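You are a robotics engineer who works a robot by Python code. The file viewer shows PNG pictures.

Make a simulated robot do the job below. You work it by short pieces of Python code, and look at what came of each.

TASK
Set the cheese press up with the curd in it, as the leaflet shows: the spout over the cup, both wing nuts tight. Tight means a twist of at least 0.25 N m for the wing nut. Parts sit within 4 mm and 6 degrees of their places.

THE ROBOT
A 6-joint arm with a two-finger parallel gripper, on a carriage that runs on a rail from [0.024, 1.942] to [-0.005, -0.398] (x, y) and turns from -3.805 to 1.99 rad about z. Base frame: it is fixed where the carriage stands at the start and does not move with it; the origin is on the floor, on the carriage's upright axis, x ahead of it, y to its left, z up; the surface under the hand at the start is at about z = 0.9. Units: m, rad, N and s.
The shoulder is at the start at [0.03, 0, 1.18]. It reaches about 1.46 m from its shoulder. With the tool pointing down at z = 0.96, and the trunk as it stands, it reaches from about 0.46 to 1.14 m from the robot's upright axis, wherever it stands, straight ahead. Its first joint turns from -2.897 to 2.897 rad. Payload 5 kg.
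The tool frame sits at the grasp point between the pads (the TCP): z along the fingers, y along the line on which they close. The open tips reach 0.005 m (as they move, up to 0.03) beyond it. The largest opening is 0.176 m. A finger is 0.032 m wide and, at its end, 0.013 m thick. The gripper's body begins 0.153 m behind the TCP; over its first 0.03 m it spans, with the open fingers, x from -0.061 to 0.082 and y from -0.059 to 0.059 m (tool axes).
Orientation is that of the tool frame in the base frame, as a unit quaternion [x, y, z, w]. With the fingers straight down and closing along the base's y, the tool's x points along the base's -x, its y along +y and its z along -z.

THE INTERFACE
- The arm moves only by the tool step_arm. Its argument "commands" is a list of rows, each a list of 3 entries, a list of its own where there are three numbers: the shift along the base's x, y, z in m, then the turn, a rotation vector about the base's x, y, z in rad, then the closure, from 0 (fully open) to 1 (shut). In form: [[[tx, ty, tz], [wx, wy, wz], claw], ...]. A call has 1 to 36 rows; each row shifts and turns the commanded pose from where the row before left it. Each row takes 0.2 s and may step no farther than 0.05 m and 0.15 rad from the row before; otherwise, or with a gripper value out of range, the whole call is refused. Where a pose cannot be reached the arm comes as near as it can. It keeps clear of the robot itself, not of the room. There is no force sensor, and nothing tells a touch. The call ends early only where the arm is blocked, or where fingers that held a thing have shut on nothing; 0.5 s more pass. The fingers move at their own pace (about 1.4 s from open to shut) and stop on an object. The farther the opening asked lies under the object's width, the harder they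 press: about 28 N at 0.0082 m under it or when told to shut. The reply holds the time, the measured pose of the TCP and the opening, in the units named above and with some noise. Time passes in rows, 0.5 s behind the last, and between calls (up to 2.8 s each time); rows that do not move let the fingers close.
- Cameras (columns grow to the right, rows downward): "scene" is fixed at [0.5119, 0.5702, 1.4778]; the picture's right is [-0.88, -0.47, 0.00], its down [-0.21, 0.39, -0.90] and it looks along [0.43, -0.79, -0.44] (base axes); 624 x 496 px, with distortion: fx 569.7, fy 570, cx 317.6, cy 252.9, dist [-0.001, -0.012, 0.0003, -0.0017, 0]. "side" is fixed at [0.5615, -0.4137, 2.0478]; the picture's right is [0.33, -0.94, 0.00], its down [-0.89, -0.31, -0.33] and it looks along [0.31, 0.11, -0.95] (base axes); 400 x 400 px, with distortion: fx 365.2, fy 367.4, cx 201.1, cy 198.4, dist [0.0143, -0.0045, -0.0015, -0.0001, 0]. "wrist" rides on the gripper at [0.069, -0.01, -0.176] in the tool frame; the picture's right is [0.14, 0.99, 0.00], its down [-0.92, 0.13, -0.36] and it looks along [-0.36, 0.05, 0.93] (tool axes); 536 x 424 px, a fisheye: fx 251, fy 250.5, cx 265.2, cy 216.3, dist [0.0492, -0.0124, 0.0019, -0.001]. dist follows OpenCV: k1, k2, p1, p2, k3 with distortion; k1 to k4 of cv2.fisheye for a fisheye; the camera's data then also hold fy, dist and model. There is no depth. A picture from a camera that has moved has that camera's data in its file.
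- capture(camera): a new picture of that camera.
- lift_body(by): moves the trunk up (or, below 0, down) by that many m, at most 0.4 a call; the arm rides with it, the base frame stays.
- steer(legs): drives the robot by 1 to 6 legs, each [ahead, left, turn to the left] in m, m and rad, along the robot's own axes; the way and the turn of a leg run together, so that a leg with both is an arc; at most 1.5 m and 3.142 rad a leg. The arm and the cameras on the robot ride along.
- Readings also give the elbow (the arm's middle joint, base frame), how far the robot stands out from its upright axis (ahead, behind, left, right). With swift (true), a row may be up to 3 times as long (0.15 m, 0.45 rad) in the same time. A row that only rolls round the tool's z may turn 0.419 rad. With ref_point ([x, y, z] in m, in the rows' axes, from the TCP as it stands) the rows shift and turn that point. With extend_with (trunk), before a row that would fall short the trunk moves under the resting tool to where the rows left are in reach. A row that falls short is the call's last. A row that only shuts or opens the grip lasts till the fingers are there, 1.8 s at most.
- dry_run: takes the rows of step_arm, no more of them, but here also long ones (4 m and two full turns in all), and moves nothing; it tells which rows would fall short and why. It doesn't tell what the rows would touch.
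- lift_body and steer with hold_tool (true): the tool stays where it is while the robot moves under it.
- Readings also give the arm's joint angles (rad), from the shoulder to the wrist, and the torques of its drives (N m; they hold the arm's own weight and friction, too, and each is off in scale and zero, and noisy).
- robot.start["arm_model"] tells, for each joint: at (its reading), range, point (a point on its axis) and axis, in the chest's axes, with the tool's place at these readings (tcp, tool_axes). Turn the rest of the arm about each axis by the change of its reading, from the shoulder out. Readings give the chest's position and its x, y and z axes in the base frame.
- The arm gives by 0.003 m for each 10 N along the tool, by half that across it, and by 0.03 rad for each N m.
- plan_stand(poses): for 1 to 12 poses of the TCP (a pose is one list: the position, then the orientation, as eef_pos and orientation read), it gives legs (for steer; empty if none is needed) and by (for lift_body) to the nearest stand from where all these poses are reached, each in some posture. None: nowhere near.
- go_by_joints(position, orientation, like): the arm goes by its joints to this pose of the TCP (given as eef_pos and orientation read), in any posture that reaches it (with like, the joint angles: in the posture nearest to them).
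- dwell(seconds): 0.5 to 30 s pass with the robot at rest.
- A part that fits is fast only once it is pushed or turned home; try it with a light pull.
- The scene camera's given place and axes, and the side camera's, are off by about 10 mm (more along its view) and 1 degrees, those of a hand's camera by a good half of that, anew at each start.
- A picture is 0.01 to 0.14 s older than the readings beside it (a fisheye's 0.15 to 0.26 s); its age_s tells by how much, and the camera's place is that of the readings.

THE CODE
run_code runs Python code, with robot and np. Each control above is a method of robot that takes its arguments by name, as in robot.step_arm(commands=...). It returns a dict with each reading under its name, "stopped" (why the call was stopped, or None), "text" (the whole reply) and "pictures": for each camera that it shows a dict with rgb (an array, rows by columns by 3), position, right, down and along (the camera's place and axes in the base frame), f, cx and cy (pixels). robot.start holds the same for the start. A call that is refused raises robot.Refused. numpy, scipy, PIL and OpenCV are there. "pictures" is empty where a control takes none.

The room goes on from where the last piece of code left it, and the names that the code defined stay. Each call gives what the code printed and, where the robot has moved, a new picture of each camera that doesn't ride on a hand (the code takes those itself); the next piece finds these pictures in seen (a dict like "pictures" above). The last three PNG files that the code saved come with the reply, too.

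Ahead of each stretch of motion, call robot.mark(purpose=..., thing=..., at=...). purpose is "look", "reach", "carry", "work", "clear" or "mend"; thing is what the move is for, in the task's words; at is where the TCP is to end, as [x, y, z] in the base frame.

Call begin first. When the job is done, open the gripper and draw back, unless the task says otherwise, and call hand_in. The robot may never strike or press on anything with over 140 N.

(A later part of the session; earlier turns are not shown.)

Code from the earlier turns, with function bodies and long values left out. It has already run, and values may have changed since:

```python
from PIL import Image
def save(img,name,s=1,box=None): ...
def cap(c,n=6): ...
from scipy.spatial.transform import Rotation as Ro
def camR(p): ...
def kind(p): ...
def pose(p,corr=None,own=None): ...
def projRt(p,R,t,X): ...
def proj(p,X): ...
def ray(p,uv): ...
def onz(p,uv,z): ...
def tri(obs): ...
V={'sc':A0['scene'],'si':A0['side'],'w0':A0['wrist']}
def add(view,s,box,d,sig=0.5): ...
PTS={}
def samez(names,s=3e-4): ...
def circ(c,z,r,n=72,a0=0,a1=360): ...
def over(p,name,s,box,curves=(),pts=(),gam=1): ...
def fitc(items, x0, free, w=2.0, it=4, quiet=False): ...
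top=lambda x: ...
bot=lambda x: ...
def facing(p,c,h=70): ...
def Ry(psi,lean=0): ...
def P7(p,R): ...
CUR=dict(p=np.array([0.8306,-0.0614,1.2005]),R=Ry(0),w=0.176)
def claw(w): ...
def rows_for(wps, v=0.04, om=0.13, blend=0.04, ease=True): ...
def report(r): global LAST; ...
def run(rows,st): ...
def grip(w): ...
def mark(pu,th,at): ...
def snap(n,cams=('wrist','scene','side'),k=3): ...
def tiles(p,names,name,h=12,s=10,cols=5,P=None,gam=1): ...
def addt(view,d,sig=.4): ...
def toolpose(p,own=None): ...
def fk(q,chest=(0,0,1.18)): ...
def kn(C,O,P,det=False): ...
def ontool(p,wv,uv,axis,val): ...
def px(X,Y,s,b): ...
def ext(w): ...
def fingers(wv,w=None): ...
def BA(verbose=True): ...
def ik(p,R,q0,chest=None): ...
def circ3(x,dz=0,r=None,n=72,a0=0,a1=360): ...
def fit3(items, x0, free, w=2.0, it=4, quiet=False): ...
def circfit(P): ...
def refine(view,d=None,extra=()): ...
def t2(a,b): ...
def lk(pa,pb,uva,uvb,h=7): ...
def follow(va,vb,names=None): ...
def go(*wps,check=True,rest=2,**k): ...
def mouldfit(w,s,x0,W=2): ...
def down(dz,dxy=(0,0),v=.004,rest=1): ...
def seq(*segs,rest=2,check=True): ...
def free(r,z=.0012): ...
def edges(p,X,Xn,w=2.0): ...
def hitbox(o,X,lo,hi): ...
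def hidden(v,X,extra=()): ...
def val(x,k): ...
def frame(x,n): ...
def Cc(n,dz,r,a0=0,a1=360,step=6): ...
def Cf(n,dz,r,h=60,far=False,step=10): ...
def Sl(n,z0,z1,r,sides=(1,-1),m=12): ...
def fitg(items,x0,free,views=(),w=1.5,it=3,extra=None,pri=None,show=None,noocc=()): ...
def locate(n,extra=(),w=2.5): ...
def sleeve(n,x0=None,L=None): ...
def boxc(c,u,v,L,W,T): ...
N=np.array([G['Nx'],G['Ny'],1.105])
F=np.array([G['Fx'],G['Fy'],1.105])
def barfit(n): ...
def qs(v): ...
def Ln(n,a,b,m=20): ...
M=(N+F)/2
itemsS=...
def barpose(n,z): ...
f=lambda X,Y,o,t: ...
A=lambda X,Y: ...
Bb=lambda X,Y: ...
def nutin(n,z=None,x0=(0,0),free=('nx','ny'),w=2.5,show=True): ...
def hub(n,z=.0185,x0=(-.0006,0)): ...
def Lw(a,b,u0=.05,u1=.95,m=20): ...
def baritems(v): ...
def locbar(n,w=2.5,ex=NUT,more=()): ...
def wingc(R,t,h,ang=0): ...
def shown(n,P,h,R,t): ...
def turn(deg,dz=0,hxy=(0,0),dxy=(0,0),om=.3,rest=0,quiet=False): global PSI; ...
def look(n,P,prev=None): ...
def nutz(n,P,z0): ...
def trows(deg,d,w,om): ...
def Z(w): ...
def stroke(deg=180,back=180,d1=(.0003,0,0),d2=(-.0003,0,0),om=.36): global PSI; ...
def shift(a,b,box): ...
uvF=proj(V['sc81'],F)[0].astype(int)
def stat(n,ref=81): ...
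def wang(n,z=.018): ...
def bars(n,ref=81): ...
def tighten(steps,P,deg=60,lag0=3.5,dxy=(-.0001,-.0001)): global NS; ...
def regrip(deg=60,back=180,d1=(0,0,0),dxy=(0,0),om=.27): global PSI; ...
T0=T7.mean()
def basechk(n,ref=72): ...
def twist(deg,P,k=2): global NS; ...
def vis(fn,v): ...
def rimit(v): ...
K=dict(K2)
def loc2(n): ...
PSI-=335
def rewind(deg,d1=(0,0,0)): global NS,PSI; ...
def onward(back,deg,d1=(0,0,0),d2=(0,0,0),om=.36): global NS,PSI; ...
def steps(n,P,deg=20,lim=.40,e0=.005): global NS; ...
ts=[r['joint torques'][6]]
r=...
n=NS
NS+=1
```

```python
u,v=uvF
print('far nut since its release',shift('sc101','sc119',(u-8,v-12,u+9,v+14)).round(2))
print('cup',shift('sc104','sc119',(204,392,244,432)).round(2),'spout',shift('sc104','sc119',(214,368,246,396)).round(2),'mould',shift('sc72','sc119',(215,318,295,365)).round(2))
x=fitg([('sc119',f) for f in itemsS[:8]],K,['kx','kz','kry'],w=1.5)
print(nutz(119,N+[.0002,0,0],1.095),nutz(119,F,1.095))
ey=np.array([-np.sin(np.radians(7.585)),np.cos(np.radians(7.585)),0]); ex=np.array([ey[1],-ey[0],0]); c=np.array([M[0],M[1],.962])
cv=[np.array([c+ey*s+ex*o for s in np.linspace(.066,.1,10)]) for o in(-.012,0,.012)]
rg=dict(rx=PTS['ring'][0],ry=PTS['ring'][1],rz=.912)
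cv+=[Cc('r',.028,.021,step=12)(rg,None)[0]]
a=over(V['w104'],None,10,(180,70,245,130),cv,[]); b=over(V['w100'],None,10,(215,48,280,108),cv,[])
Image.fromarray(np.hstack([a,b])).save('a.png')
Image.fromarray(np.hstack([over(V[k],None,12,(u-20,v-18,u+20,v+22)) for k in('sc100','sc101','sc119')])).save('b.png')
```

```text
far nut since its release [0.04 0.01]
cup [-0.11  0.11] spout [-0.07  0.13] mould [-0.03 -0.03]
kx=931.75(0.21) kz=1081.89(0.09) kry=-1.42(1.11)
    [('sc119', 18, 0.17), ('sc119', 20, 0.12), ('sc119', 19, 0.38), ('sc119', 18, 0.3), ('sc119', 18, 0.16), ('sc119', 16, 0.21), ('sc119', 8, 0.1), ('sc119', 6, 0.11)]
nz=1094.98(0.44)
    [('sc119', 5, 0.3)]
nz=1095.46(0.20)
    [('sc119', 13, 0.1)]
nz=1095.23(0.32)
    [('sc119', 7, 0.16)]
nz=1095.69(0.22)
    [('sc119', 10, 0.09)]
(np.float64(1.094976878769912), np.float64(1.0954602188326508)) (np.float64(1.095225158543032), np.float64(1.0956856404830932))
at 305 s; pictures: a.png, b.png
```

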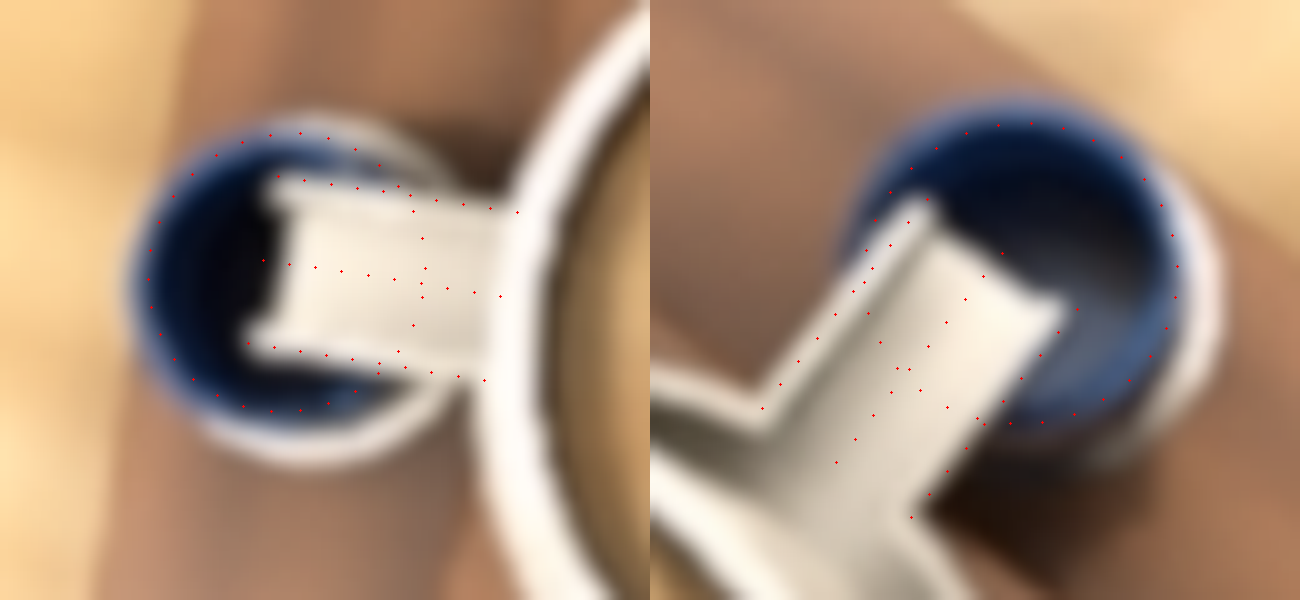

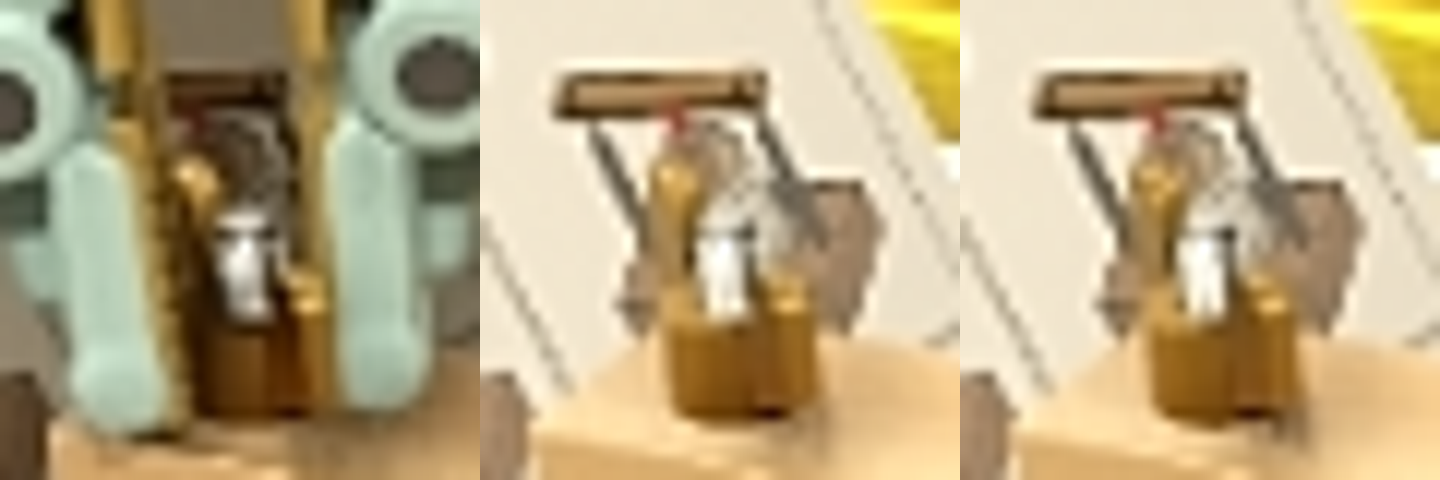

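Request:
hand_in()

```text
Handed in.
```

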